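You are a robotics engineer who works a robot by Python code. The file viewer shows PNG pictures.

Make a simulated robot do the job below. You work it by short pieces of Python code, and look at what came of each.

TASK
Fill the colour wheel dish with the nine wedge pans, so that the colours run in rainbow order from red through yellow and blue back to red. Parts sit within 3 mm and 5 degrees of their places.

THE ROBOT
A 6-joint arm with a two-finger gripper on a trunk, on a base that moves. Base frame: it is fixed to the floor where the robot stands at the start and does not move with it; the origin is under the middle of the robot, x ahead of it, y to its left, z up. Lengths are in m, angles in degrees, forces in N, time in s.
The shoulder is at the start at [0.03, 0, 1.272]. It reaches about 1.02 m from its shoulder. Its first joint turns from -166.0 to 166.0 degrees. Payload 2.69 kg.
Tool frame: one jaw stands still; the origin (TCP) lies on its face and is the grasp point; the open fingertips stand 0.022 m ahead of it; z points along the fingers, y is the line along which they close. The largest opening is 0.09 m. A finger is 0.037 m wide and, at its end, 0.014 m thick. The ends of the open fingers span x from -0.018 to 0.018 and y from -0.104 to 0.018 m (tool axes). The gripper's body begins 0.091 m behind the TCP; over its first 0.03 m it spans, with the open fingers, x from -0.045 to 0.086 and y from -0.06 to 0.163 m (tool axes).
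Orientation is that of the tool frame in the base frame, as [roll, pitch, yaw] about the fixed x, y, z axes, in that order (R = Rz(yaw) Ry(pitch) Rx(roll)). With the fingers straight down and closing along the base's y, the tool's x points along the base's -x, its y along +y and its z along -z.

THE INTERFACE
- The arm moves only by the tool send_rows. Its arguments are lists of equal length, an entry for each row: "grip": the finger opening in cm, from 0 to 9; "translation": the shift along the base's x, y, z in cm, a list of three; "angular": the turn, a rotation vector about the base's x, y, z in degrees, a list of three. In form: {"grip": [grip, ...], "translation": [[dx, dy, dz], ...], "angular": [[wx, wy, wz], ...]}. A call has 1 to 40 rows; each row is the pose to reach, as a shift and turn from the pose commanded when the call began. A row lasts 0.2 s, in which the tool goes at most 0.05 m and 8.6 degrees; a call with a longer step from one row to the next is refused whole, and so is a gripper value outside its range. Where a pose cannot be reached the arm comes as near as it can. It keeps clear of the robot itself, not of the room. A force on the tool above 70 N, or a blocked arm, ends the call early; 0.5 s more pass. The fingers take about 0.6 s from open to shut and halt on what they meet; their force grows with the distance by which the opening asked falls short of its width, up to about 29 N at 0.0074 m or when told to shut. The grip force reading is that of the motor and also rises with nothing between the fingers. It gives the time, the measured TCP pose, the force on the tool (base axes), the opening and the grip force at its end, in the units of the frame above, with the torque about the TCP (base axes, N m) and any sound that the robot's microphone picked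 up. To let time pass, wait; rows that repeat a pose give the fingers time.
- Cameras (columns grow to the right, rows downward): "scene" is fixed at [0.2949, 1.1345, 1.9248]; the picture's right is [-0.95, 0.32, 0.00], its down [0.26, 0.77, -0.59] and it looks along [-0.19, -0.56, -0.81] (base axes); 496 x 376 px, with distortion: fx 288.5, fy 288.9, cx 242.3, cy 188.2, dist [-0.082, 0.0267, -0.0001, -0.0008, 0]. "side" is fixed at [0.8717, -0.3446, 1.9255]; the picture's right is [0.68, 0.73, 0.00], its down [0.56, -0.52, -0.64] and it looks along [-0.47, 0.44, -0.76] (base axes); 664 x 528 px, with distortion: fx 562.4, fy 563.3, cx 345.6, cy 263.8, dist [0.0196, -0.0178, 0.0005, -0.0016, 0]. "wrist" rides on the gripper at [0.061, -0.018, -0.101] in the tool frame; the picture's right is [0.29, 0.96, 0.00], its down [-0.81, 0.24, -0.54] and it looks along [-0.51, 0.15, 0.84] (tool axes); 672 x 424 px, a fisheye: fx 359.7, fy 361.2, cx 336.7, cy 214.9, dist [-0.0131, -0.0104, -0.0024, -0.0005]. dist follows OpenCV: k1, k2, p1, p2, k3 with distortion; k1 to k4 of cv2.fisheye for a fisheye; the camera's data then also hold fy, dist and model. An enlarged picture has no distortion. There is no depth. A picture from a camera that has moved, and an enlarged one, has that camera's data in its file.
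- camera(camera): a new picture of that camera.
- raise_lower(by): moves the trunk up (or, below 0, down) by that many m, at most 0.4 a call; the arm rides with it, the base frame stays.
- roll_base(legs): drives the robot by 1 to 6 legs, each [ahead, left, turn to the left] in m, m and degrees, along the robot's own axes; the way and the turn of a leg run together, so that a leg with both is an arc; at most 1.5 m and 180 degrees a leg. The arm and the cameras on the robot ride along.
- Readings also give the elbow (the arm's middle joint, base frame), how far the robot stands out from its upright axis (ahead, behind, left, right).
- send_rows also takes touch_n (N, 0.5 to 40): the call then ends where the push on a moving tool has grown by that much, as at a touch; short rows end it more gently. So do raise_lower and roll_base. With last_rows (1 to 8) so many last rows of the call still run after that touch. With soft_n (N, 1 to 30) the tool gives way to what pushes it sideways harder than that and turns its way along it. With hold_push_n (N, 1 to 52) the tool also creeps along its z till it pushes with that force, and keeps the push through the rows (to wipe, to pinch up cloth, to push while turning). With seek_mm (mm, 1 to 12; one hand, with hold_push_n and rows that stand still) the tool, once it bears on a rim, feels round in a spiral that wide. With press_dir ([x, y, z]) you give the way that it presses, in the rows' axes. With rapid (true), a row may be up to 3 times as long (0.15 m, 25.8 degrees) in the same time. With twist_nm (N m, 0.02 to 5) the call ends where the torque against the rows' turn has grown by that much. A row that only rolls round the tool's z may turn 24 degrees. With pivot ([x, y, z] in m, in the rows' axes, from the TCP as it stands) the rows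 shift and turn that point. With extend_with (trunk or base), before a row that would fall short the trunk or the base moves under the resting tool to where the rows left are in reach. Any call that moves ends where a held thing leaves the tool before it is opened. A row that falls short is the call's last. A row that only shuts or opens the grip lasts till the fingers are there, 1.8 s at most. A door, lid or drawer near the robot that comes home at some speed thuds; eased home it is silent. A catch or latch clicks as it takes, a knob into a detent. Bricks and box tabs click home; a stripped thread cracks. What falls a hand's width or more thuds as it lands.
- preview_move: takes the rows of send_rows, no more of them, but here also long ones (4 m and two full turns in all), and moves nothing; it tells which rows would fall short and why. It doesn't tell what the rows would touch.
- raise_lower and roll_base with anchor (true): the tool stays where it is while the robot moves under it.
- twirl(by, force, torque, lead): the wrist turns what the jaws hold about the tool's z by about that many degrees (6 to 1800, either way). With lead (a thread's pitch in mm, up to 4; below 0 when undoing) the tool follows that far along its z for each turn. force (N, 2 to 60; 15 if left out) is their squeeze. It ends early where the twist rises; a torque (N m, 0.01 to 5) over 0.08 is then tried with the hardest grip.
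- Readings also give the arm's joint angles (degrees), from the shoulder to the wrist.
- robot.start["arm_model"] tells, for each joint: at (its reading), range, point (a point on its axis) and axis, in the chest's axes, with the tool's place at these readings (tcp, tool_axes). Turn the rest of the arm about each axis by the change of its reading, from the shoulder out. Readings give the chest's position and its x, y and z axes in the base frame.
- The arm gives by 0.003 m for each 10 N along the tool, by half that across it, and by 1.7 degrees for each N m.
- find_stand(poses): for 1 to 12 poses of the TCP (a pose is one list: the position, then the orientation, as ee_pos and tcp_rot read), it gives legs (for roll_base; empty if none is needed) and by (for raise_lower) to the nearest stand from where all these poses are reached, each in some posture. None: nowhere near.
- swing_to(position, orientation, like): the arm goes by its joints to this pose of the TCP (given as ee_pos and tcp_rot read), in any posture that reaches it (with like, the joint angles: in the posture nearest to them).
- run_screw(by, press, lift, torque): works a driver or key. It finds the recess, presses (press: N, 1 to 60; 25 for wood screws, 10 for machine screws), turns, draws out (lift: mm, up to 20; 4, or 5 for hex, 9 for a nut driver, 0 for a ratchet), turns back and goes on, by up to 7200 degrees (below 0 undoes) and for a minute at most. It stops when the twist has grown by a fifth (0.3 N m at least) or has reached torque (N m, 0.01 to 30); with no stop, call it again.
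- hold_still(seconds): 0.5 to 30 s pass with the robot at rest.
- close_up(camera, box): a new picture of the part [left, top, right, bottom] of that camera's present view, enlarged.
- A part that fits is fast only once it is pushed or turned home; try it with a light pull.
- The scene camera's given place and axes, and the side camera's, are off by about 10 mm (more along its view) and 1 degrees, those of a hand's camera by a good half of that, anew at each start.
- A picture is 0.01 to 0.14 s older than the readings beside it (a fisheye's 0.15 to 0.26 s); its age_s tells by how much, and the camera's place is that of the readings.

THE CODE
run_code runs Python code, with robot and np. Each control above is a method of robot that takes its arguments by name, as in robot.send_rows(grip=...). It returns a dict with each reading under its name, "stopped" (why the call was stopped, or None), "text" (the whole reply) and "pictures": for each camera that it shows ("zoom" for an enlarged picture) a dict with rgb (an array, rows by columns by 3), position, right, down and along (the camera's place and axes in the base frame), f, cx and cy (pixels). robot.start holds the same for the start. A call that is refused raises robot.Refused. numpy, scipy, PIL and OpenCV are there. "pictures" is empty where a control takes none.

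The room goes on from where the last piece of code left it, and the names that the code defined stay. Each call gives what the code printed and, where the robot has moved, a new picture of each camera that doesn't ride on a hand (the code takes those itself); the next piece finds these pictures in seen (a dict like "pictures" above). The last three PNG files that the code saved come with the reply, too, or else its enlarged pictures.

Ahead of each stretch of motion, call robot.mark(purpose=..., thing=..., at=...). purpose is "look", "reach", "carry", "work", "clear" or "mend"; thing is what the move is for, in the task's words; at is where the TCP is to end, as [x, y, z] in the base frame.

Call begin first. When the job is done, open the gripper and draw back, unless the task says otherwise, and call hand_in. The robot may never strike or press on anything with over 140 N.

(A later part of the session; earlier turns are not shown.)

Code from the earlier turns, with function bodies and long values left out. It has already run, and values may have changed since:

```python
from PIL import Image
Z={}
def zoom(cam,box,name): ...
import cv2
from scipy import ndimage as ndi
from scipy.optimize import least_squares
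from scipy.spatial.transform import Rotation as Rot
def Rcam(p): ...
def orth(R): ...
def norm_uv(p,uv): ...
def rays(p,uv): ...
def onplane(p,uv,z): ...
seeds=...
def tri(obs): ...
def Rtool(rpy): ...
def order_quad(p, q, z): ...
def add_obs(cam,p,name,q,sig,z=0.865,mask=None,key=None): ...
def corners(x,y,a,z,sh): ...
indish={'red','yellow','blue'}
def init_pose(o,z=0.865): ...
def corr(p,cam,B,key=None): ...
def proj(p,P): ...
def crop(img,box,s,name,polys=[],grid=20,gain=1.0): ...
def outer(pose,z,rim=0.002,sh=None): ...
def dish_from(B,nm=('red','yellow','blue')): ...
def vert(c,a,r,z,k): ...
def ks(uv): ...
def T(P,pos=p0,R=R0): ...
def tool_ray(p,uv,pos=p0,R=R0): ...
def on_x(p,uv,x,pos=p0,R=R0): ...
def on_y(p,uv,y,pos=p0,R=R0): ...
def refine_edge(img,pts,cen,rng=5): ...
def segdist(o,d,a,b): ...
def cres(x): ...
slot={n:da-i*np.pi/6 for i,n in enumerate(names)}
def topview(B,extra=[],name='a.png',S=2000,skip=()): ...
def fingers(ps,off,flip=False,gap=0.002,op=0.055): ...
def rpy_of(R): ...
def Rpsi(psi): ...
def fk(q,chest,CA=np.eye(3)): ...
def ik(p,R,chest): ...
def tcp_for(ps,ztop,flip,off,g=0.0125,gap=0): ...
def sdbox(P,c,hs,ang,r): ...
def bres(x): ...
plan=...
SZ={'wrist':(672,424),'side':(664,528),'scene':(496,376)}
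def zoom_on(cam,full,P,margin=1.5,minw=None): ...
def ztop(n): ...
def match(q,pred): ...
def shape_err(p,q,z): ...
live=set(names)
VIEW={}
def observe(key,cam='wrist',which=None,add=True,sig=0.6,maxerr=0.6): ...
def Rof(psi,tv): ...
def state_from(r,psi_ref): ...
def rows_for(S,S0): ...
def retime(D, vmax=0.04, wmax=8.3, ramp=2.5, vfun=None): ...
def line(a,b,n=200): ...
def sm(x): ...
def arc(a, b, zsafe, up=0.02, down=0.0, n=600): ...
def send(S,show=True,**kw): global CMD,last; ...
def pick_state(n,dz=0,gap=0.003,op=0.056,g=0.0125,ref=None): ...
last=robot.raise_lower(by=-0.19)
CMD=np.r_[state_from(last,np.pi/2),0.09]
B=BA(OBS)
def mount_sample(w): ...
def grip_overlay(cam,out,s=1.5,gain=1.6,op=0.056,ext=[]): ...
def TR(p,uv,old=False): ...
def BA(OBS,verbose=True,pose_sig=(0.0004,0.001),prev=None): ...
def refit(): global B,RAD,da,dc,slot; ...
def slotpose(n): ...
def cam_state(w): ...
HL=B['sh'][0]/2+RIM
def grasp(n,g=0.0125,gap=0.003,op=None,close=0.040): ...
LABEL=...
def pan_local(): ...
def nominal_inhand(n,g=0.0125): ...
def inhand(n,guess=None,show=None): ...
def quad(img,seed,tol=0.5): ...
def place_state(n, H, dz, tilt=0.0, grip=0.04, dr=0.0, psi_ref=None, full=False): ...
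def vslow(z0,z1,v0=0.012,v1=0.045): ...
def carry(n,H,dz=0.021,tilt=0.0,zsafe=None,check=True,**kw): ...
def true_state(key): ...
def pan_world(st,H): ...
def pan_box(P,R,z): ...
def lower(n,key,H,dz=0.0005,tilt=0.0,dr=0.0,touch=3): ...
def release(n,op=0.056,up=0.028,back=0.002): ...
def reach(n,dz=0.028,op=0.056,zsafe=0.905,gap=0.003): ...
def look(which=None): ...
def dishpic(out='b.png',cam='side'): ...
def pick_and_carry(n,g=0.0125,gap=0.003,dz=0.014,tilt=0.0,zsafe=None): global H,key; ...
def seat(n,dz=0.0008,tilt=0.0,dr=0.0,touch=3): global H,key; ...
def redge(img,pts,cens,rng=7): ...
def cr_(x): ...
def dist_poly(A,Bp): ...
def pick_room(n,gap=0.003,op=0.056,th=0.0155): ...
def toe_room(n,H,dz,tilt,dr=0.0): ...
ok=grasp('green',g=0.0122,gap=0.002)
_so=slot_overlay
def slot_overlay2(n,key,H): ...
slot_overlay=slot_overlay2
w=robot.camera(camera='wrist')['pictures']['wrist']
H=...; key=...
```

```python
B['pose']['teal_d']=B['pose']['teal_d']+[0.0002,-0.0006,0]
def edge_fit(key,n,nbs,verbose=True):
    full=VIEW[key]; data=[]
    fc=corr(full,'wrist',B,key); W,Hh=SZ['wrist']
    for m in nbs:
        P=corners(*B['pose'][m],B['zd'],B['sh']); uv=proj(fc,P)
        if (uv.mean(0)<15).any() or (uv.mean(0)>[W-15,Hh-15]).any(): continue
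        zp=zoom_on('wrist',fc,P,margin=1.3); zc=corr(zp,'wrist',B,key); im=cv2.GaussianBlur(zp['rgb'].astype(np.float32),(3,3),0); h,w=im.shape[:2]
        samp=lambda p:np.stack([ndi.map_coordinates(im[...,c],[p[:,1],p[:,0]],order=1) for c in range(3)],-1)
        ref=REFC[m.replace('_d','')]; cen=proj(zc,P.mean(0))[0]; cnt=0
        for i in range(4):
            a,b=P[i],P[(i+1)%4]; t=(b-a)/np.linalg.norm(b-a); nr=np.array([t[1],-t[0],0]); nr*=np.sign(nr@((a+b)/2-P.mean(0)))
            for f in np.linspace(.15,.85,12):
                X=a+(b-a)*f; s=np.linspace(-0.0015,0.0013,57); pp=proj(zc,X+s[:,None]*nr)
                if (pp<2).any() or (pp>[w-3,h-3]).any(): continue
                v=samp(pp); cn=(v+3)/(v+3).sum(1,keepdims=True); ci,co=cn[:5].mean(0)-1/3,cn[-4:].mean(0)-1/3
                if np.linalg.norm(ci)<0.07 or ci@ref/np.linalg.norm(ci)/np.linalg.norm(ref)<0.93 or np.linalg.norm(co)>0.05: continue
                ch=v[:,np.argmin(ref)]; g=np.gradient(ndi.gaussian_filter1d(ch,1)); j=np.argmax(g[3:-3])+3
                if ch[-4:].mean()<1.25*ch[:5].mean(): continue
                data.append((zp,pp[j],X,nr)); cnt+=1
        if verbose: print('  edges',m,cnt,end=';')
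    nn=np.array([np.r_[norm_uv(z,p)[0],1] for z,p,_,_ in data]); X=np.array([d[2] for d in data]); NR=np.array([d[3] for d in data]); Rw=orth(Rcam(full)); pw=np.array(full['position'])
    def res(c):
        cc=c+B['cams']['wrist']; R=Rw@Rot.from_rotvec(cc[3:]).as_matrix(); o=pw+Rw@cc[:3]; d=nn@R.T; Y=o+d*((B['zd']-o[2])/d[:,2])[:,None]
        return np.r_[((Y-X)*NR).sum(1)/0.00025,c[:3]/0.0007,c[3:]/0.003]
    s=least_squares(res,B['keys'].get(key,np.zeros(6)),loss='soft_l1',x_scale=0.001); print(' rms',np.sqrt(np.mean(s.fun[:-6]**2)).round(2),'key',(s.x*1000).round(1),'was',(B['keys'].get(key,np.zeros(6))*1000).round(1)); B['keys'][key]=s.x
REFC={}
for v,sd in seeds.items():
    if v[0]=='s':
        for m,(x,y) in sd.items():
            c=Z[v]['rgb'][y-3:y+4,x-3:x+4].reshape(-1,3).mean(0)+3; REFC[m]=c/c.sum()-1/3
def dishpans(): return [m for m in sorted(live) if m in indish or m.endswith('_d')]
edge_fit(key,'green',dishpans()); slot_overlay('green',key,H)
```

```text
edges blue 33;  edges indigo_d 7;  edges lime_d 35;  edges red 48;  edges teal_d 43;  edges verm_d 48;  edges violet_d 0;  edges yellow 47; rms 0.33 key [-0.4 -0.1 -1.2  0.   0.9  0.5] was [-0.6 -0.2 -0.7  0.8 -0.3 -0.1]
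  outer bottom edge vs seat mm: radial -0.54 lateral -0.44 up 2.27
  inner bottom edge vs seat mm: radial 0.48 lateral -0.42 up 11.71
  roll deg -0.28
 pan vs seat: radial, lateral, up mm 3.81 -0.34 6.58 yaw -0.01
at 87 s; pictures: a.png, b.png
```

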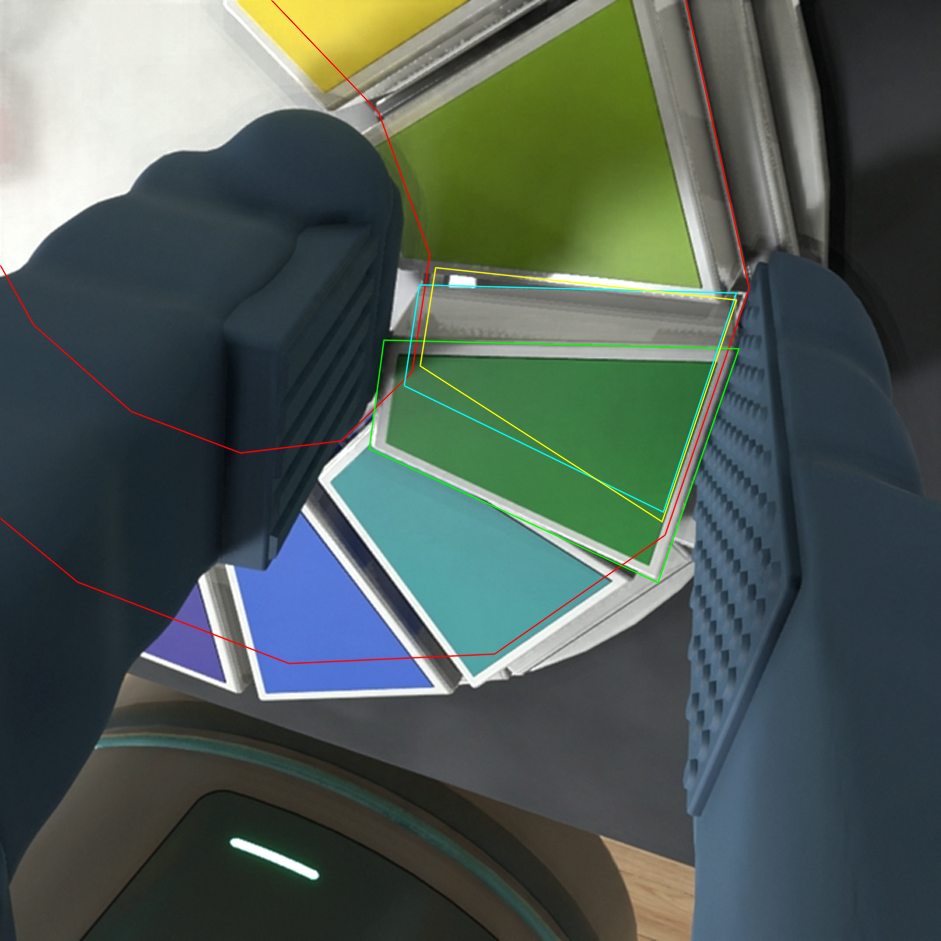

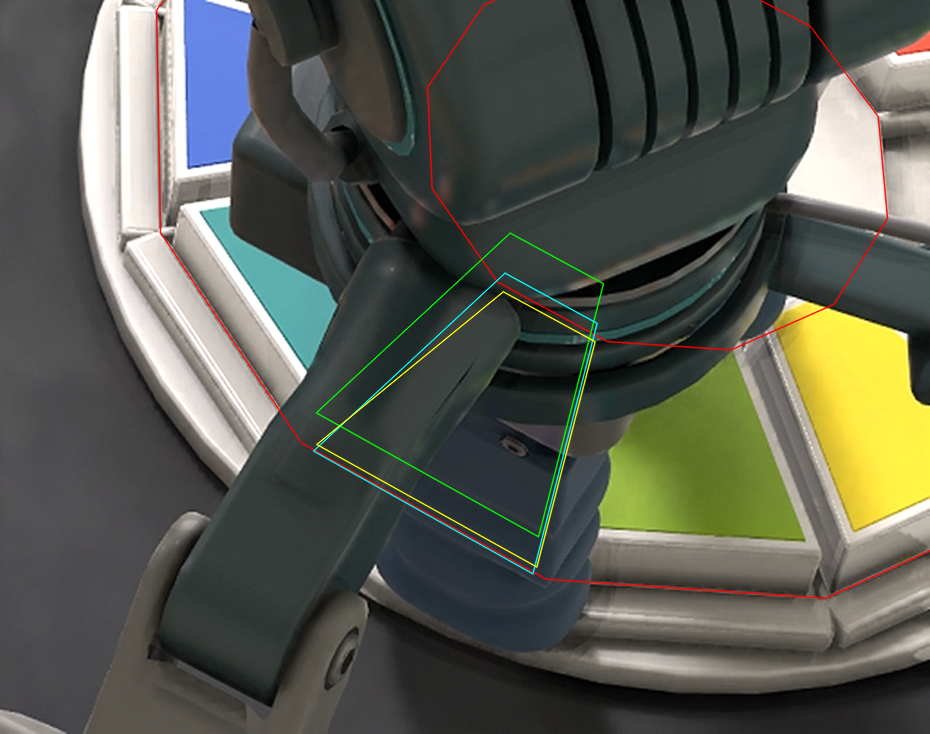

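```python
def release(n,op=0.056,up=0.028,back=0.002,nudge=None):
    a=CMD.copy(); R=Rof(a[3],a[4:7]); y=R[:,1]; zt=-R[:,2]; S=[]
    if nudge is not None:
        an=slot[n]; a[:3]+=np.array([np.cos(an),np.sin(an),0])*nudge[0]+np.array([-np.sin(an),np.cos(an),0])*nudge[1]+[0,0,nudge[2]]; S+=[a.copy(),a.copy()]
    for dy,dz,g in ((0,0,0.050),(0,0,0.054),(0,0,op),(back*0.5,0.001,op),(back,0.004,op),(back,0.011,op),(back,0.021,op),(back,up,op)):
        s=a.copy(); s[:3]+=y*dy+zt*dz; s[7]=g; S.append(s)
    robot.mark(purpose='clear',thing=LABEL[n],at=[float(v) for v in S[-1][:3]])
    send(np.array(S)); B['pose'][n+'_d']=slotpose(n); live.add(n+'_d')
CMD[:7]=true_state(key)
release('green',nudge=(0.0004,0.0004,-0.0007))
fc=corr(robot.camera(camera='wrist')['pictures']['wrist'],'wrist',B); z=zoom_on('wrist',fc,outer(slotpose('green'),B['zd']),margin=2.5); Image.fromarray(z['rgb']).save('a.png')
observe('t1',which=['green_d','lime_d','teal_d','yellow'],add=False); dishpic('c.png','scene')
```

```text
t 89.6 pos [0.5599, 0.2349, 0.895] err mm [-0.4  0.5 -0.8] deg [-0.   -0.04 -0.22  0.  ] F [-0.3, 0.3, -0.1] open 0.0559 gf 0.0 j [7.1, 31.0, 0.0, 113.5, 17.5, 41.0, 145.4] chest 1.0837 
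  t1 green_d d mm [-2.2 -0.1] da -0.17 scale 1.0159 err 0.01
  t1 lime_d d mm [-2.1  0.3] da -0.04 scale 1.0165 err 0.01
  t1 teal_d d mm [-3.1  0. ] da -0.01 scale 1.0168 err 0.03
at 90 s; pictures: scene, side, a.png, c.png
```

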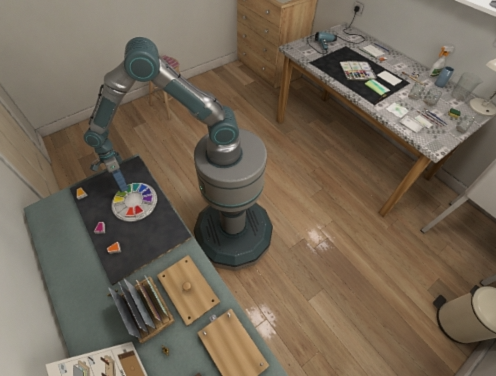

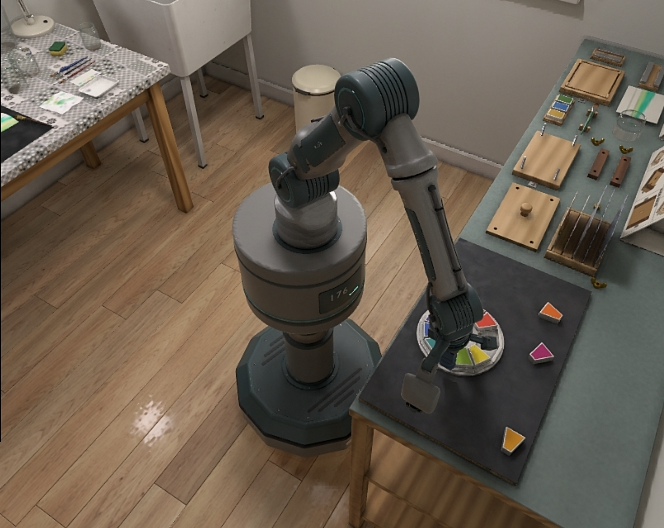

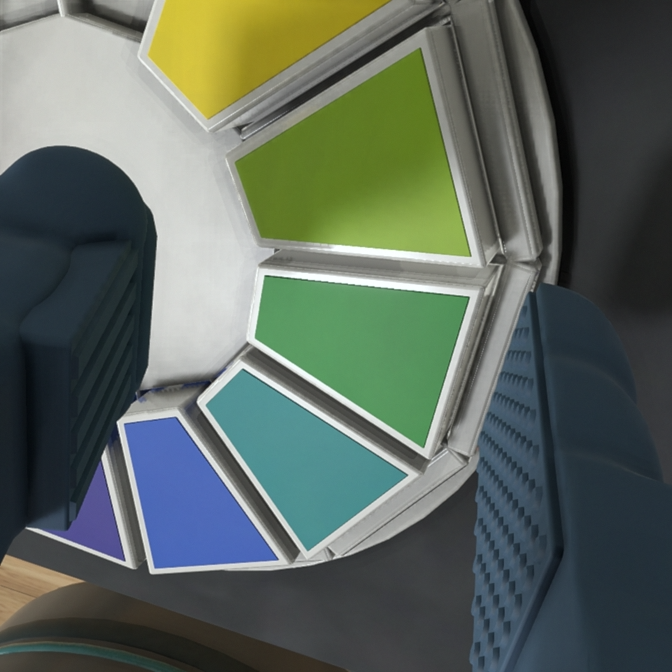

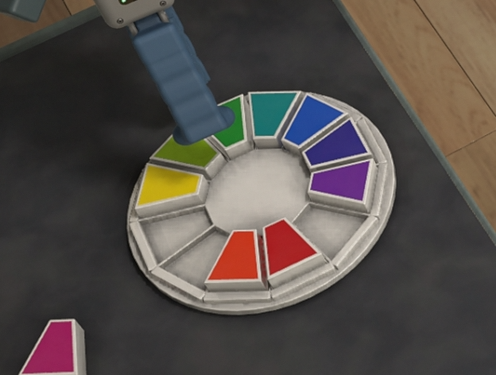

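```python
plan['amber']=(False,0.0063,0)
reach('amber',dz=0.026); key=look(); observe('s7',cam='side',which=dishpans(),add=True); refit()
Image.fromarray(VIEW[key]['rgb']).save('a.png'); dishpic()
```

```text
rows 24 psi [-76.4 103.1]
t 94.9 pos [0.743, 0.2305, 0.8839] err mm [ 0.9  0.3 -0.9] deg [-0.13 -0.09  0.39  0.  ] F [0.0, -0.6, 0.5] open 0.0559 gf 0.0 j [1.3, 49.8, 0.0, 76.7, -0.2, 53.6, -14.4] chest 1.0842 
  w22 amber d mm [ 1.4 -0. ] da -0.07 scale 1.0116 err 0.03
  w22 magenta d mm [1.  2.5] da -0.17 scale 1.012 err 0.07
rms 0.46 mount corr mm [ 1.2 -0.6 -3.7] sd [0.2 0.6 1. ] [ 0.65 -0.02  0.29] z [0.8494 0.8575] shape [0.0405 0.0144 0.0361]
 dish [0.5244 0.3267] 103.31 0.06242 last key w5 [ 0.1 -0.3 -0.2  2.4 -1.6 -1.3]
 arm err mm [ 0.1  0.8 -1.9] key [ 0.2 -0.9  1.   1.7  1.6 -1.8]
  s7 blue d mm [-0.  0.] da 0.03 scale 1.0012 err 0.06
  s7 green_d d mm [0.3 0. ] da -0.17 scale 1.0007 err 0.03
  s7 indigo_d d mm [-0.  -0.1] da -0.03 scale 1.0003 err 0.03
  s7 lime_d d mm [-0.   0.1] da -0.05 scale 1.0006 err 0.04
  s7 red d mm [ 0.  -0.1] da -0.0 scale 1.0013 err 0.07
  s7 teal_d d mm [-0.  0.] da -0.01 scale 1.0005 err 0.01
  s7 verm_d d mm [ 0.1 -0.2] da 0.0 scale 1.0003 err 0.05
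  s7 violet_d d mm [ 0.  -0.1] da 0.04 scale 1.0012 err 0.03
  s7 yellow d mm [-0.1  0. ] da -0.01 scale 1.0006 err 0.08
rms 0.45 mount corr mm [ 1.2 -0.6 -3.7] sd [0.2 0.6 1. ] [ 0.65 -0.02  0.29] z [0.8494 0.8575] shape [0.0405 0.0144 0.0361]
 dish [0.5244 0.3267] 103.31 0.06242 last key w5 [ 0.1 -0.3 -0.2  2.4 -1.6 -1.3]
at 95 s; pictures: scene, side, a.png, b.png
```

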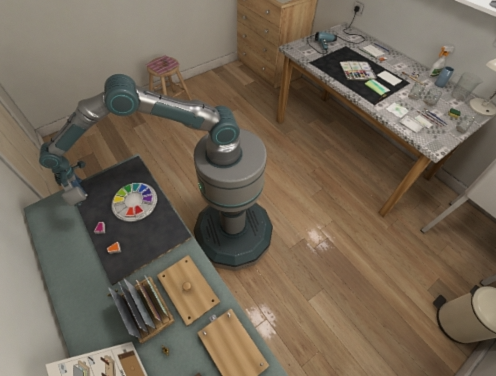

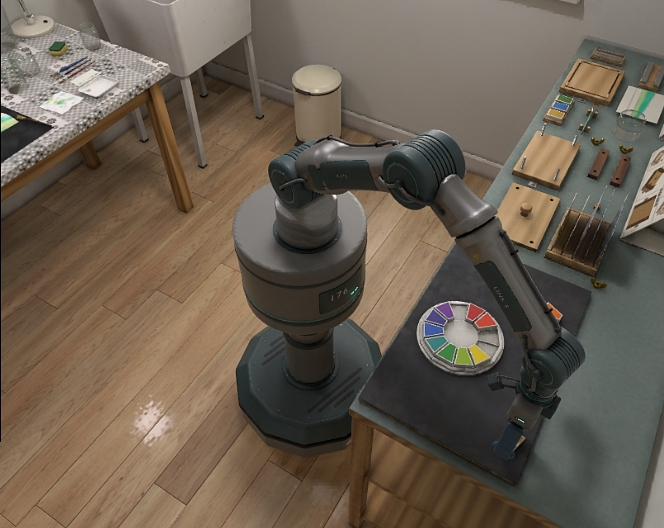

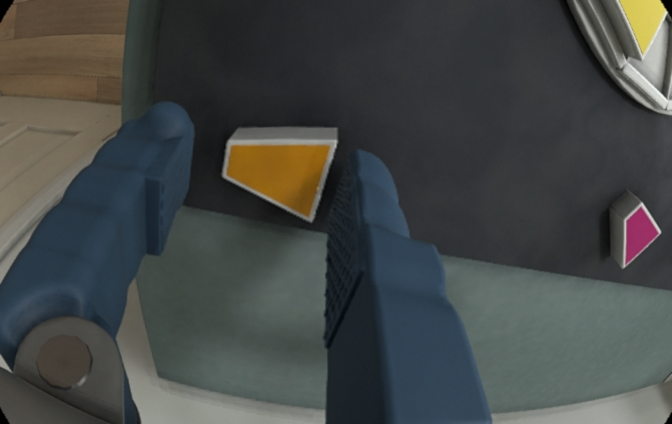

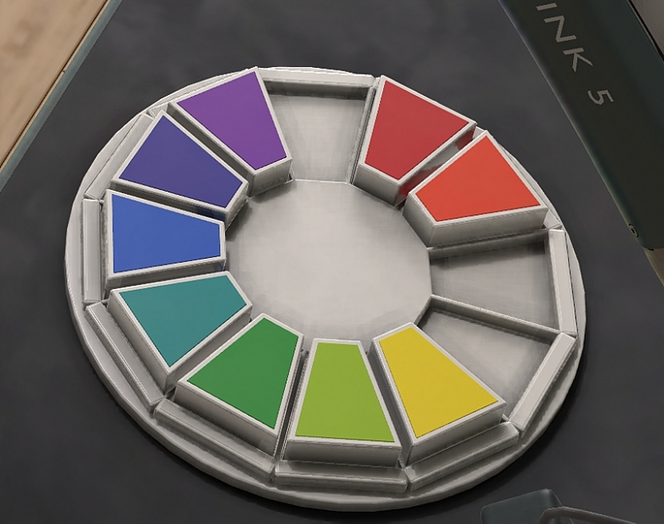

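```python
def look2():
    k=look(); edge_fit(k,None,dishpans(),verbose=False); return k
def pick_and_carry(n,g=0.0125,gap=0.003,dz=0.014,tilt=0.0,zsafe=None):
    global H,key
    if not grasp(n,g=g,gap=gap): return False
    live.discard(n); H=inhand(n)
    if not(0.041<last['opening']<0.046): print('odd opening'); return False
    w=robot.camera(camera='wrist')['pictures']['wrist']; e=cam_state(w)-CMD[:7]; CMD[:7]+=0.4*e
    if carry(n,H,dz=dz,tilt=tilt,zsafe=zsafe) is None: return False
    key=look2(); H=inhand(n,H); slot_overlay(n,key,H); return True
def seat(n,dz=0.0008,tilt=0.0,dr=0.0,touch=3):
    global key,H
    r=lower(n,key,H,dz=dz,tilt=tilt,dr=dr,touch=touch); key=look2(); H=inhand(n,H); slot_overlay(n,key,H); return r
CMD[:7]=true_state(key)
pick_and_carry('amber',g=0.0127,gap=0.003,dz=0.014)
```

```text
t 96.2 pos [0.7429, 0.2295, 0.8601] err mm [ 0.8 -0.6  1.4] deg [-0.16  0.24 -0.15  0.  ] F [-0.1, -0.4, -0.4] open 0.0559 gf 0.0 j [1.5, 51.5, 0.0, 77.6, 0.3, 50.5, -14.8] chest 1.0841 
t 97.2 pos [0.7436, 0.2288, 0.8584] err mm [ 0.9  1.3 -0.3] deg [-0.06  0.04 -0.61  0.  ] F [-0.6, 1.2, -1.1] open 0.0438 gf 14.2 j [1.7, 51.4, 0.0, 77.8, 0.1, 50.0, -14.8] chest 1.0842 
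 in hand amber t mm [ -5.88 -22.04   9.02] nominal [ -6.3 -22.2   9.5] rot [ 0.12  0.08 -0.13] res 0.6
rows 15 psi [103.1  13.2]
t 101.2 pos [0.606, 0.3516, 0.8797] err mm [ 0.8 -0.2 -0.8] deg [-0.27 -0.19 -0.04 -0.  ] F [0.8, 0.3, -0.1] open 0.0438 gf 14.4 j [-11.3, 35.9, 0.0, 105.8, -0.4, 38.2, 88.6] chest 1.0839 
  w23 blue d mm [-1.2 -1.6] da -0.29 scale 1.0084 err 0.06
  w23 indigo_d d mm [-1.1 -1.2] da -0.28 scale 1.0077 err 0.04
  w23 magenta d mm [ 0.6 -1.9] da -0.36 scale 1.0017 err 0.02
  w23 violet_d d mm [-1.  -0.9] da -0.22 scale 1.0048 err 0.04
rms 0.46 mount corr mm [ 1.3 -0.6 -3.7] sd [0.2 0.6 1. ] [ 0.65 -0.01  0.29] z [0.8495 0.8576] shape [0.0405 0.0144 0.0361]
 dish [0.5244 0.3267] 103.29 0.06241 last key w5 [ 0.2 -0.3 -0.2  2.4 -1.7 -1.2]
 arm err mm [ 0.3 -0.4 -0.7] key [ 0.2 -1.2 -0.1  0.   4.9 -4.3]
 rms 0.22 key [ 0.1 -1.2 -0.3 -0.5  5.8 -3.7] was [ 0.2 -1.2 -0.1  0.   4.9 -4.3]
 in hand amber t mm [ -5.77 -22.     8.91] nominal [ -5.9 -22.    9. ] rot [-0.16 -0.07 -0.01] res 0.3
  outer bottom edge vs seat mm: radial 0.34 lateral -0.32 up 13.54
  inner bottom edge vs seat mm: radial 0.35 lateral -0.57 up 13.42
  roll deg -0.14
 pan vs seat: radial, lateral, up mm 0.3 -0.4 13.48 yaw 0.32
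at 101 s; pictures: scene, side, a.png, b.png
```

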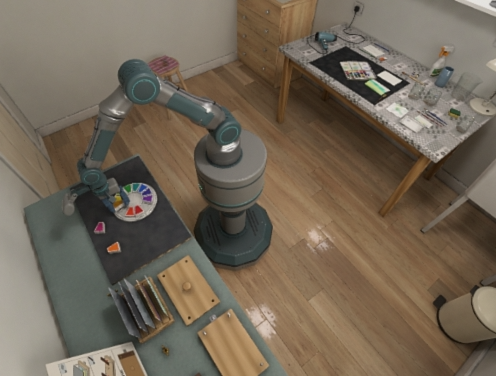

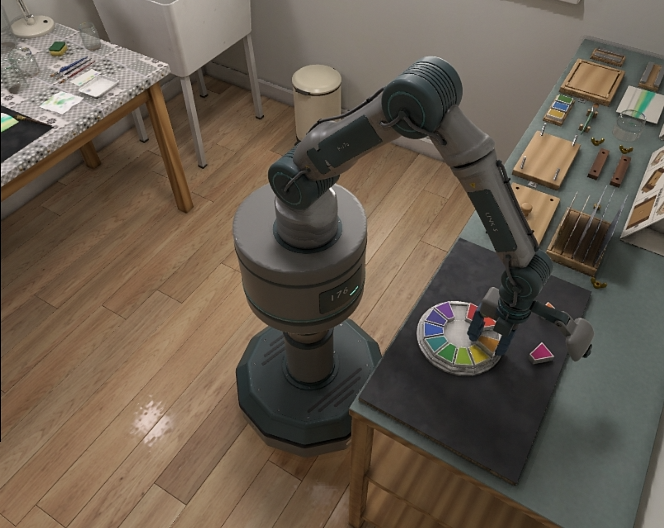

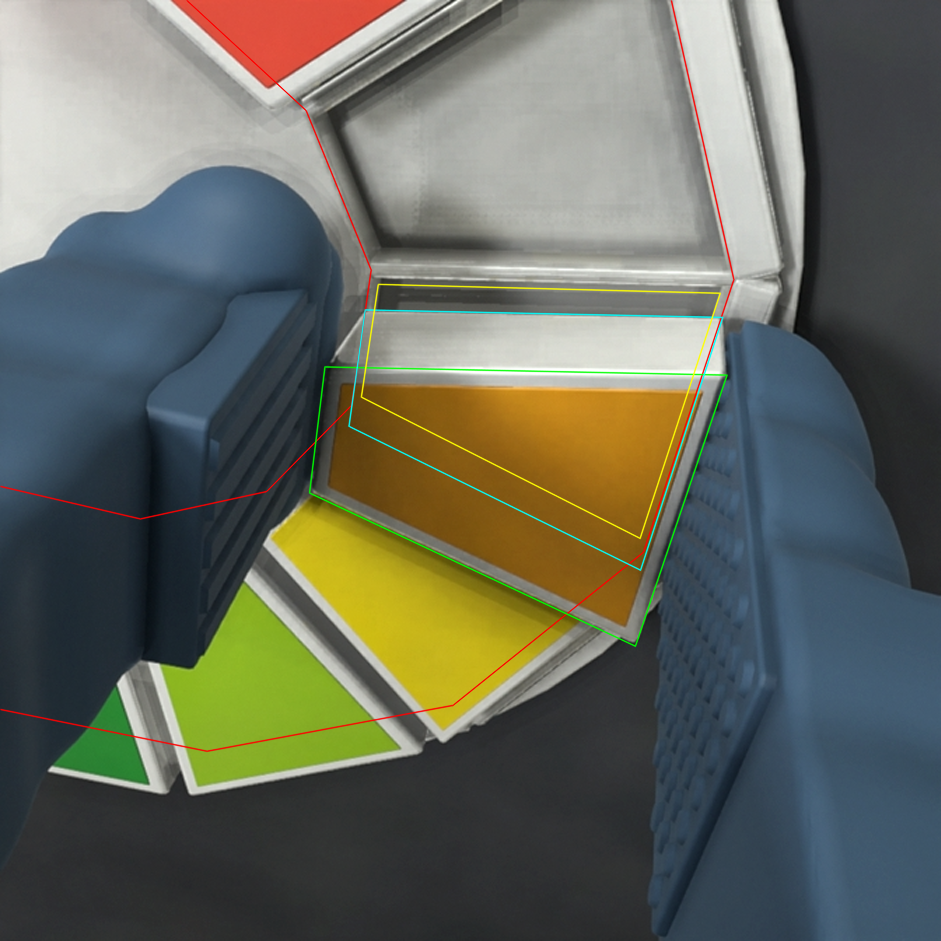

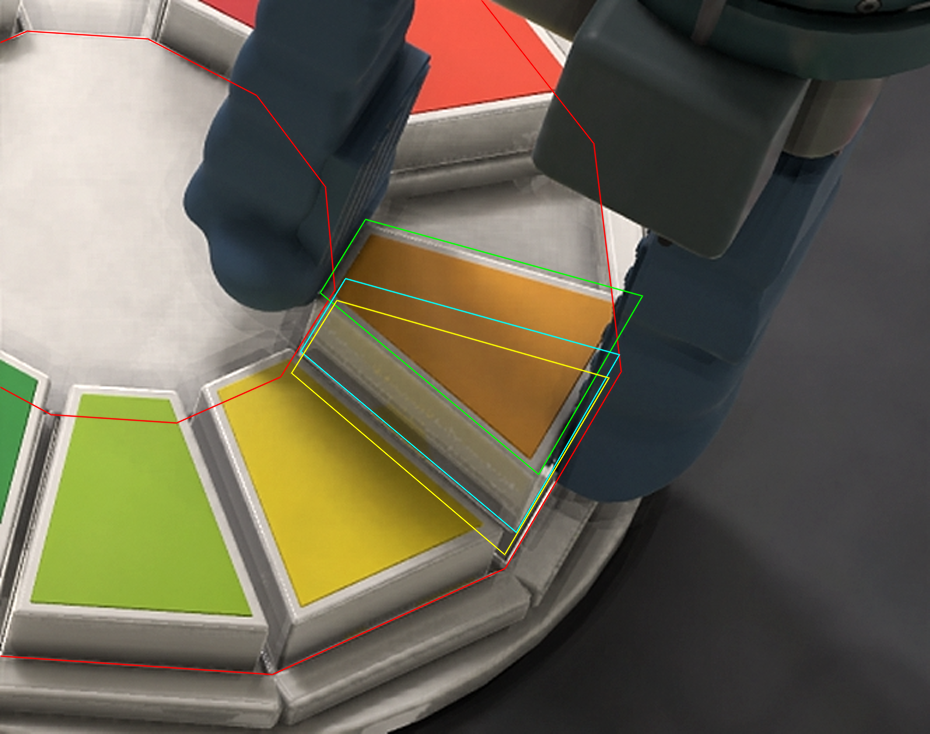

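```python
r=seat('amber',dz=0.0008,touch=4)
```

```text
t 102.8 pos [0.6068, 0.3527, 0.8694] err mm [1.5 1.1 2.1] deg [-0.15 -0.19 -0.04 -0.  ] F [-0.1, 2.2, 0.8] open 0.0438 gf 14.2 j [-11.4, 37.0, 0.0, 106.0, -0.4, 36.8, 88.6] chest 1.0838 
 vs goal mm [-0.6 -1.   2.2]
  w24 blue d mm [-0.5 -1. ] da 0.11 scale 1.0051 err 0.1
  w24 magenta d mm [ 0.  -0.4] da -0.06 scale 1.0003 err 0.03
  w24 violet_d d mm [-0.7 -0.8] da 0.23 scale 1.0044 err 0.06
  w24 yellow d mm [-0.2 -0.6] da 0.11 scale 1.0003 err 0.05
rms 0.46 mount corr mm [ 1.3 -0.6 -3.7] sd [0.2 0.6 1. ] [ 0.64 -0.01  0.3 ] z [0.8495 0.8577] shape [0.0405 0.0144 0.0361]
 dish [0.5244 0.3266] 103.3 0.0624 last key w5 [ 0.2 -0.3 -0.2  2.6 -1.5 -1.3]
 arm err mm [-0.5 -0.5  2. ] key [ 0.3 -0.7  0.  -2.7  0.8  0.6]
 rms 0.24 key [ 0.2 -0.7 -0.1 -3.1  1.5  0.8] was [ 0.3 -0.7  0.  -2.7  0.8  0.6]
 in hand amber t mm [ -5.75 -21.98   8.89] nominal [ -5.8 -22.    8.9] rot [ 0.02 -0.02  0.02] res 0.4
  outer bottom edge vs seat mm: radial -0.54 lateral -0.44 up 2.84
  inner bottom edge vs seat mm: radial -0.54 lateral -0.33 up 2.75
  roll deg -0.24
 pan vs seat: radial, lateral, up mm -0.57 -0.31 2.79 yaw -0.13
at 103 s; pictures: scene, side, a.png, b.png
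```

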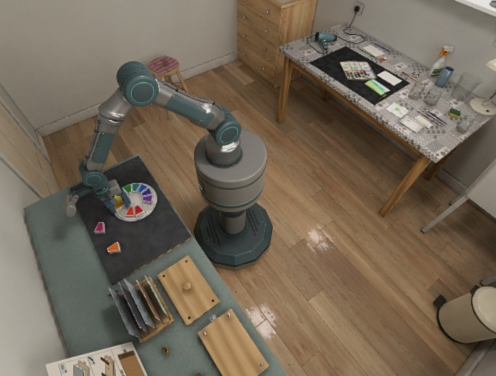

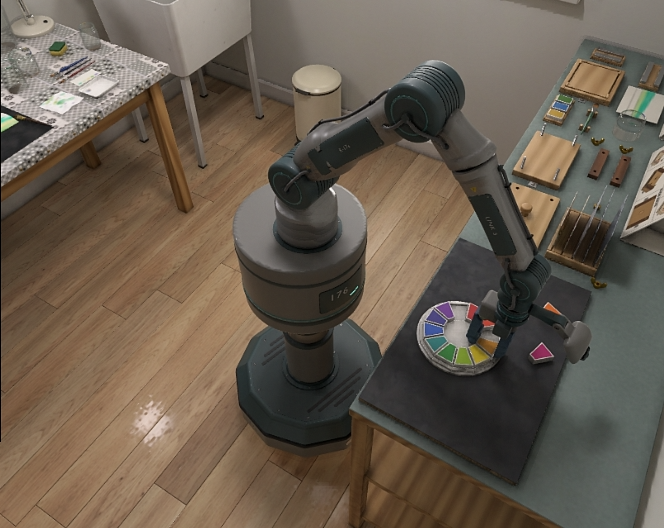

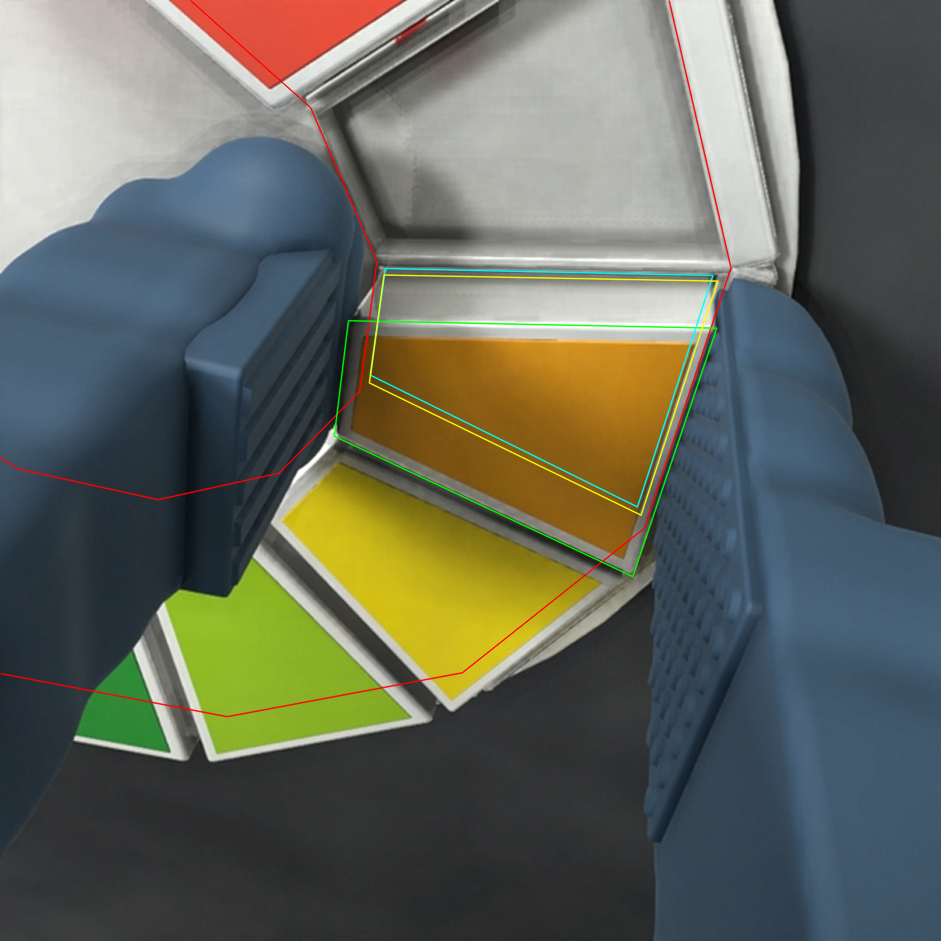

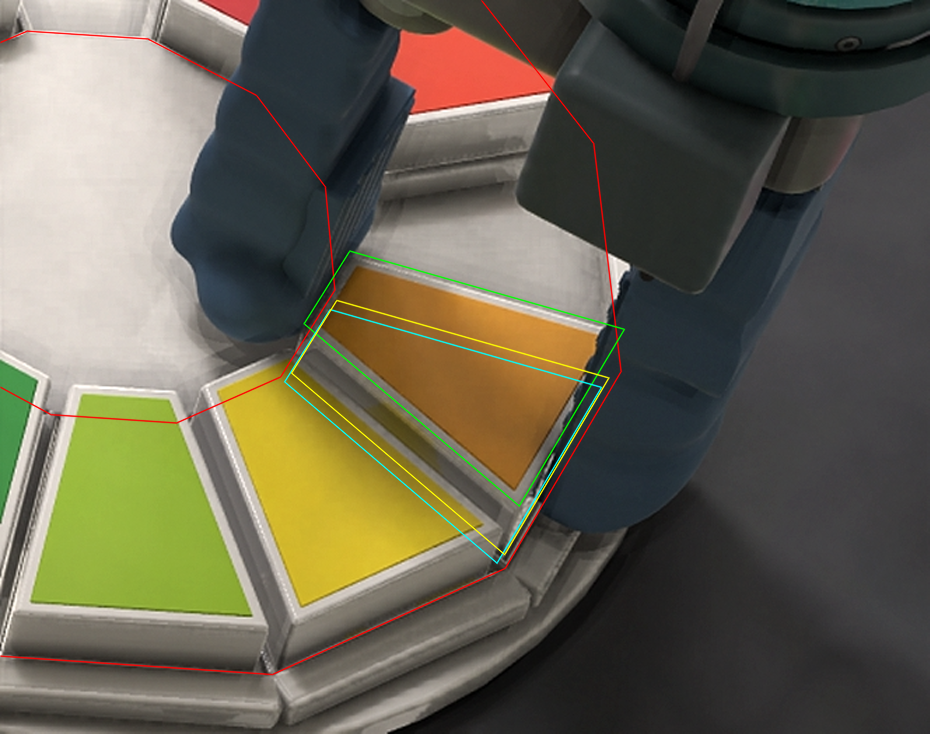

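```python
CMD[:7]=true_state(key); release('amber',nudge=(0.0003,0.0004,0.0))
reach('magenta',dz=0.026); key=look(); observe('s8',cam='side',which=dishpans(),add=False)
Image.fromarray(VIEW[key]['rgb']).save('a.png'); dishpic()
```

```text
t 105.4 pos [0.6073, 0.3527, 0.8963] err mm [ 0.5  0.6 -1.1] deg [-0.03 -0.09  0.08  0.  ] F [0.6, 0.3, -0.5] open 0.0558 gf 0.1 j [-11.5, 34.5, 0.0, 105.2, -0.5, 40.2, 88.7] chest 1.0839 
rows 10 psi [13.  74.3]
t 107.8 pos [0.6838, 0.4412, 0.8832] err mm [ 1.9  0.1 -1.8] deg [-0.15 -0.3   0.4   0.  ] F [0.5, -0.2, 0.0] open 0.0558 gf 0.1 j [-18.0, 46.3, 0.0, 84.0, -0.3, 49.9, 34.0] chest 1.0839 
  w25 magenta d mm [ 0.1 -0.1] da 0.13 scale 0.9914 err 0.02
  w25 orange d mm [ 0.2 -0.9] da 0.01 scale 0.9925 err 0.04
rms 0.46 mount corr mm [ 1.4 -0.5 -3.7] sd [0.2 0.6 1. ] [ 0.64 -0.02  0.32] z [0.8495 0.8576] shape [0.0405 0.0144 0.0361]
 dish [0.5244 0.3266] 103.28 0.0624 last key w5 [ 0.2 -0.3 -0.1  2.6 -1.5 -1.4]
 arm err mm [ 0.4 -0.4 -0.4] key [ 0.3 -0.  -1.  -1.3 -0.9  1.8]
  s8 amber_d d mm [-0.4 -0.5] da 0.01 scale 1.0012 err 0.03
  s8 blue d mm [-0.   0.1] da 0.0 scale 1.0012 err 0.06
  s8 green_d d mm [-0. -0.] da 0.03 scale 1.0004 err 0.02
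  s8 indigo_d d mm [-0.1 -0.1] da -0.05 scale 1.0004 err 0.04
  s8 lime_d d mm [-0.   0.1] da -0.04 scale 1.0005 err 0.03
  s8 red d mm [ 0.  -0.1] da -0.02 scale 1.0019 err 0.04
  s8 teal_d d mm [-0. -0.] da -0.0 scale 1.0003 err 0.01
  s8 verm_d d mm [ 0.  -0.1] da -0.04 scale 1.0004 err 0.06
  s8 violet_d d mm [ 0.  -0.1] da -0.0 scale 1.0015 err 0.03
  s8 yellow d mm [-0.1  0. ] da -0.03 scale 1.0009 err 0.08
at 108 s; pictures: scene, side, a.png, b.png
```

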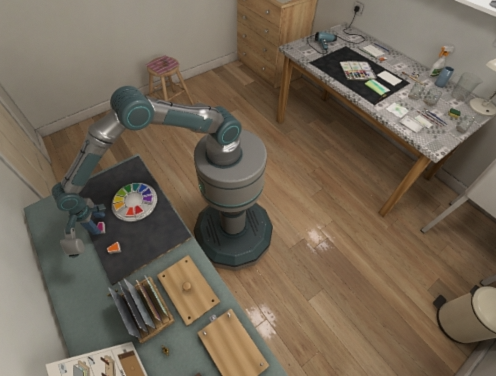

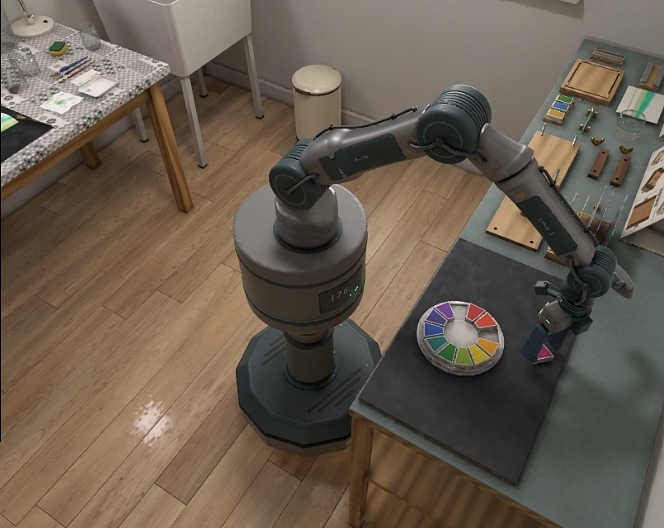

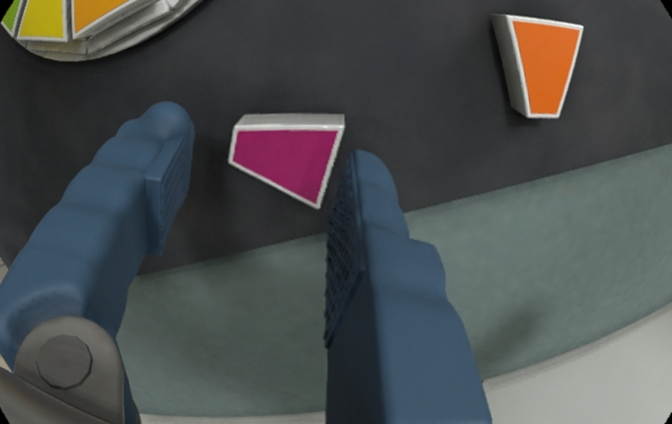

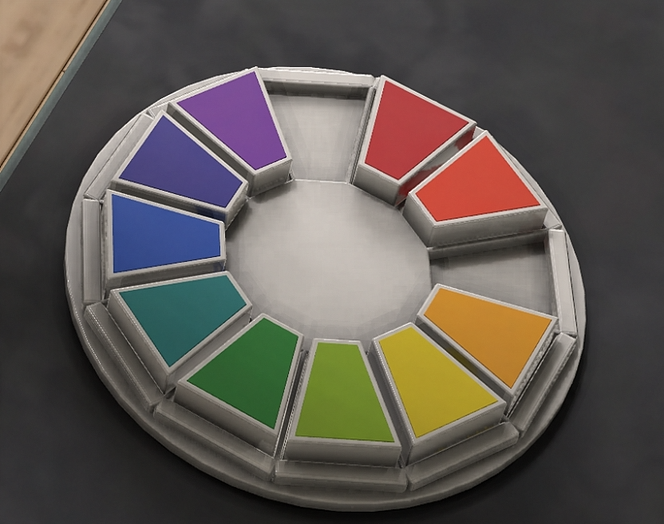

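```python
B['pose']['amber_d']=B['pose']['amber_d']+[-0.0004,-0.0005,0]; observe('s8b',cam='side',which=['amber_d'],add=True)
CMD[:7]=true_state(key)
if pick_and_carry('magenta',g=0.0123,gap=0.003,dz=0.012,tilt=11):
    for dz in (0.0015,0.002,0.0025,0.003): print(dz,toe_room('magenta',H,dz,11,0))
```

```text
s8b amber_d d mm [0. 0.] da -0.01 scale 1.0012 err 0.02
t 109.3 pos [0.6842, 0.4419, 0.8586] err mm [ 2.2  0.8 -0.6] deg [-0.24  0.27  0.23  0.  ] F [-0.4, -1.0, -0.5] open 0.0558 gf 0.1 j [-17.9, 48.2, 0.0, 84.7, 0.2, 47.0, 33.6] chest 1.0839 
t 110.3 pos [0.6815, 0.441, 0.8596] err mm [0.2 2.5 0.4] deg [ 0.07  0.23 -0.27  0.  ] F [0.7, 1.7, 2.9] open 0.0443 gf 14.5 j [-17.8, 47.8, 0.0, 85.4, 0.1, 46.2, 33.3] chest 1.0839 
 in hand magenta t mm [ -0.28 -22.03   9.76] nominal [  0.  -22.2   9.5] rot [ 0.19  0.15 -0.1 ] res 0.2
rows 12 psi [ 74.3 133.2]
t 113.2 pos [0.4634, 0.3926, 0.8781] err mm [ 0.6  0.8 -0.8] deg [-0.27  0.18  0.4  -0.  ] F [-1.1, 0.8, -0.1] open 0.0443 gf 13.9 j [-26.7, 24.2, 0.0, 131.4, -26.7, 23.6, 8.2] chest 1.085 
  w26 lime_d d mm [-0.5  0.2] da -0.01 scale 1.0057 err 0.04
  w26 orange d mm [0.3 1.7] da 0.0 scale 1.0113 err 0.04
  w26 violet_d d mm [-0.9  0.5] da 0.05 scale 1.0029 err 0.01
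  w26 yellow d mm [-0.3  0.2] da -0.03 scale 1.0072 err 0.03
rms 0.46 mount corr mm [ 1.3 -0.6 -3.4] sd [0.2 0.6 1. ] [ 0.64 -0.01  0.31] z [0.8491 0.8573] shape [0.0405 0.0144 0.0361]
 dish [0.5244 0.3266] 103.29 0.06242 last key w5 [ 0.2 -0.2 -0.1  2.6 -1.6 -1.4]
 arm err mm [ 1.1 -0.3 -1.1] key [-1.  -0.   0.6  1.5  1.1  0.1]
 rms 0.21 key [-1.  -0.1  0.6  1.   0.9 -0.2] was [-1.  -0.   0.6  1.5  1.1  0.1]
 in hand magenta t mm [ -0.29 -22.04  10.09] nominal [ -0.3 -22.    9.8] rot [-0.05  0.08 -0.02] res 0.1
  outer bottom edge vs seat mm: radial -1.02 lateral -0.43 up 10.79
  inner bottom edge vs seat mm: radial -0.24 lateral -0.36 up 19.10
  roll deg 0.48
 pan vs seat: radial, lateral, up mm 2.74 -0.55 14.63 yaw -0.1
0.0015 (array([1.2, 1.4]), np.float64(0.8))
0.002 (array([1.7, 1.9]), np.float64(1.3))
0.0025 (array([2.2, 2.3]), np.float64(1.8))
0.003 (array([2.6, 2.8]), np.float64(2.3))
at 113 s; pictures: scene, side, a.png, b.png
```

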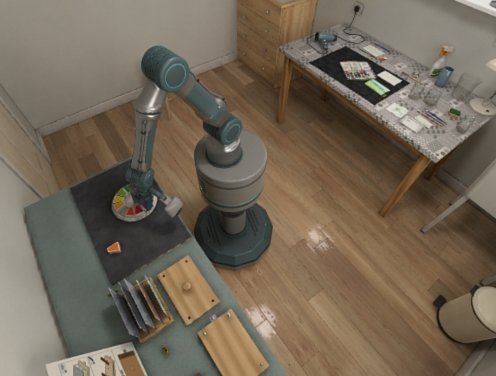

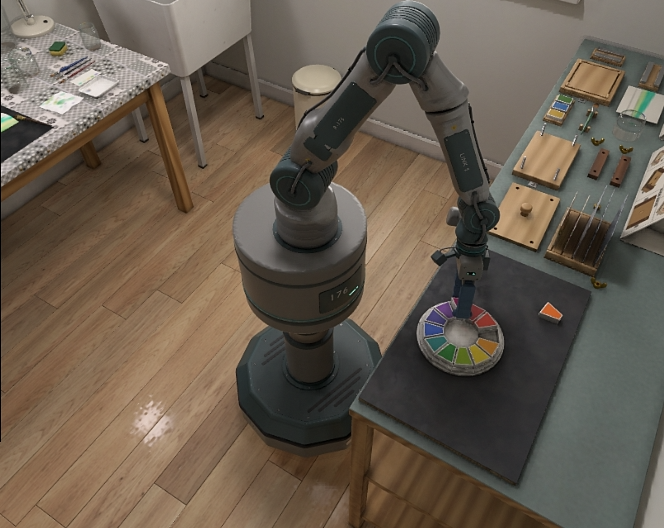

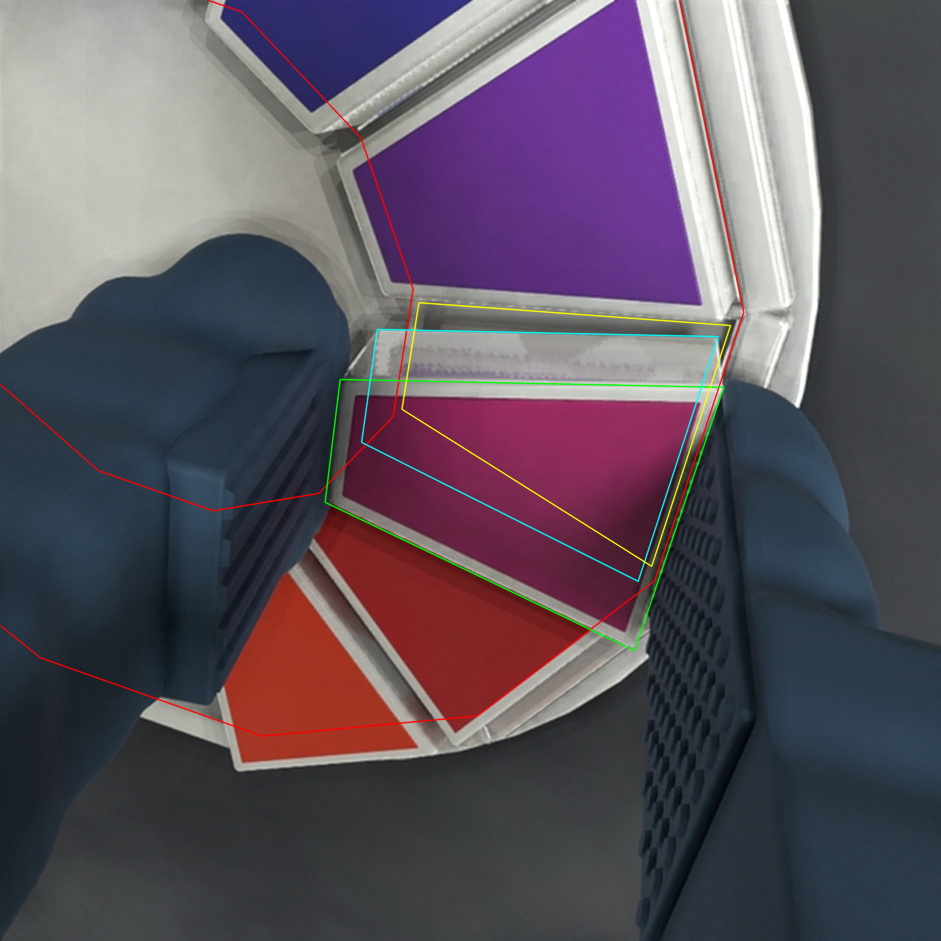

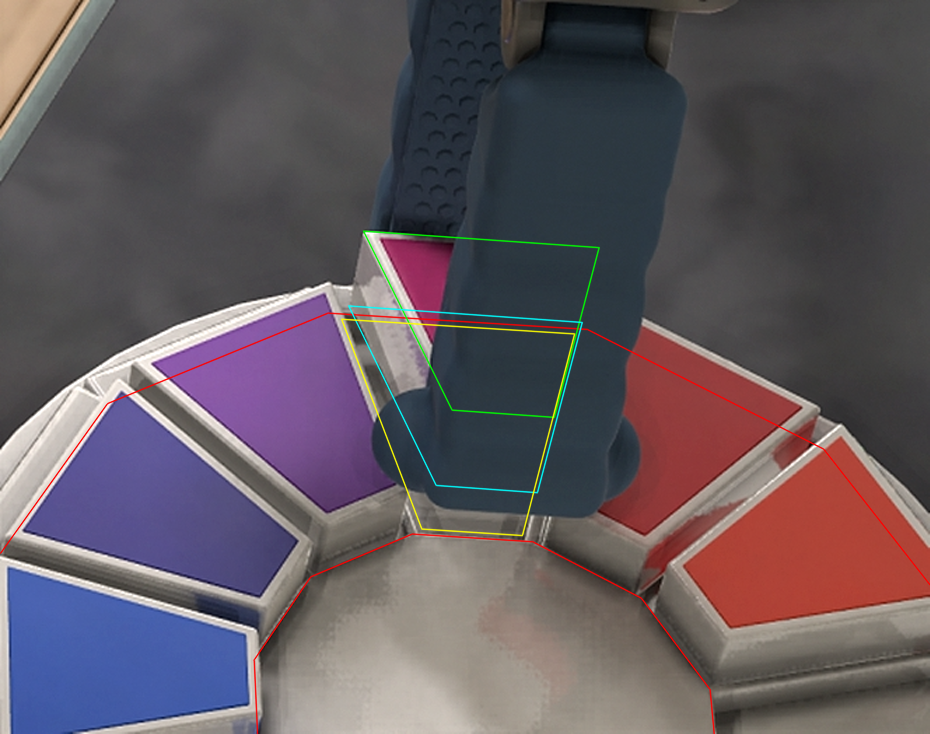

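```python
r=seat('magenta',dz=0.0014,tilt=11,dr=-0.0001,touch=3)
```

```text
STOPPED stopped in row 5: the force on the tool changed by as much as was asked; the commanded pose now lies on the row's line, as far along as the tool got
t 114.8 pos [0.4619, 0.3912, 0.8713] err mm [0. 0. 0.] deg [0. 0. 0. 0.] F [1.6, 0.0, -0.5] open 0.0443 gf 14.7 j [-27.0, 25.2, 0.0, 132.0, -29.7, 22.1, 11.2] chest 1.0849 
 vs goal mm [-0.2  0.9  1.3]
  w27 lime_d d mm [1.  0.9] da 0.09 scale 1.0064 err 0.06
  w27 violet_d d mm [0.5 1.1] da 0.1 scale 1.0008 err 0.03
  w27 yellow d mm [1.1 1. ] da 0.07 scale 1.0079 err 0.06
rms 0.46 mount corr mm [ 1.4 -0.6 -3.1] sd [0.2 0.6 1. ] [ 0.64 -0.01  0.33] z [0.8488 0.8569] shape [0.0405 0.0144 0.0361]
 dish [0.5244 0.3267] 103.27 0.06243 last key w5 [ 0.1 -0.2 -0.1  2.6 -1.7 -1.5]
 arm err mm [-0.4 -0.9 -0. ] key [-0.3 -0.8 -0.4  0.3  2.   1.8]
 rms 0.34 key [-0.2 -0.9 -0.2  0.1  1.1  1.2] was [-0.3 -0.8 -0.4  0.3  2.   1.8]
 in hand magenta t mm [ -0.22 -22.08  10.37] nominal [ -0.3 -22.   10.1] rot [0.04 0.01 0.04] res 0.1
  outer bottom edge vs seat mm: radial -0.05 lateral 0.53 up 2.48
  inner bottom edge vs seat mm: radial 0.81 lateral 0.42 up 11.18
  roll deg 0.23
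 pan vs seat: radial, lateral, up mm 3.92 0.41 6.48 yaw 0.16
at 115 s; pictures: scene, side, a.png, b.png
```

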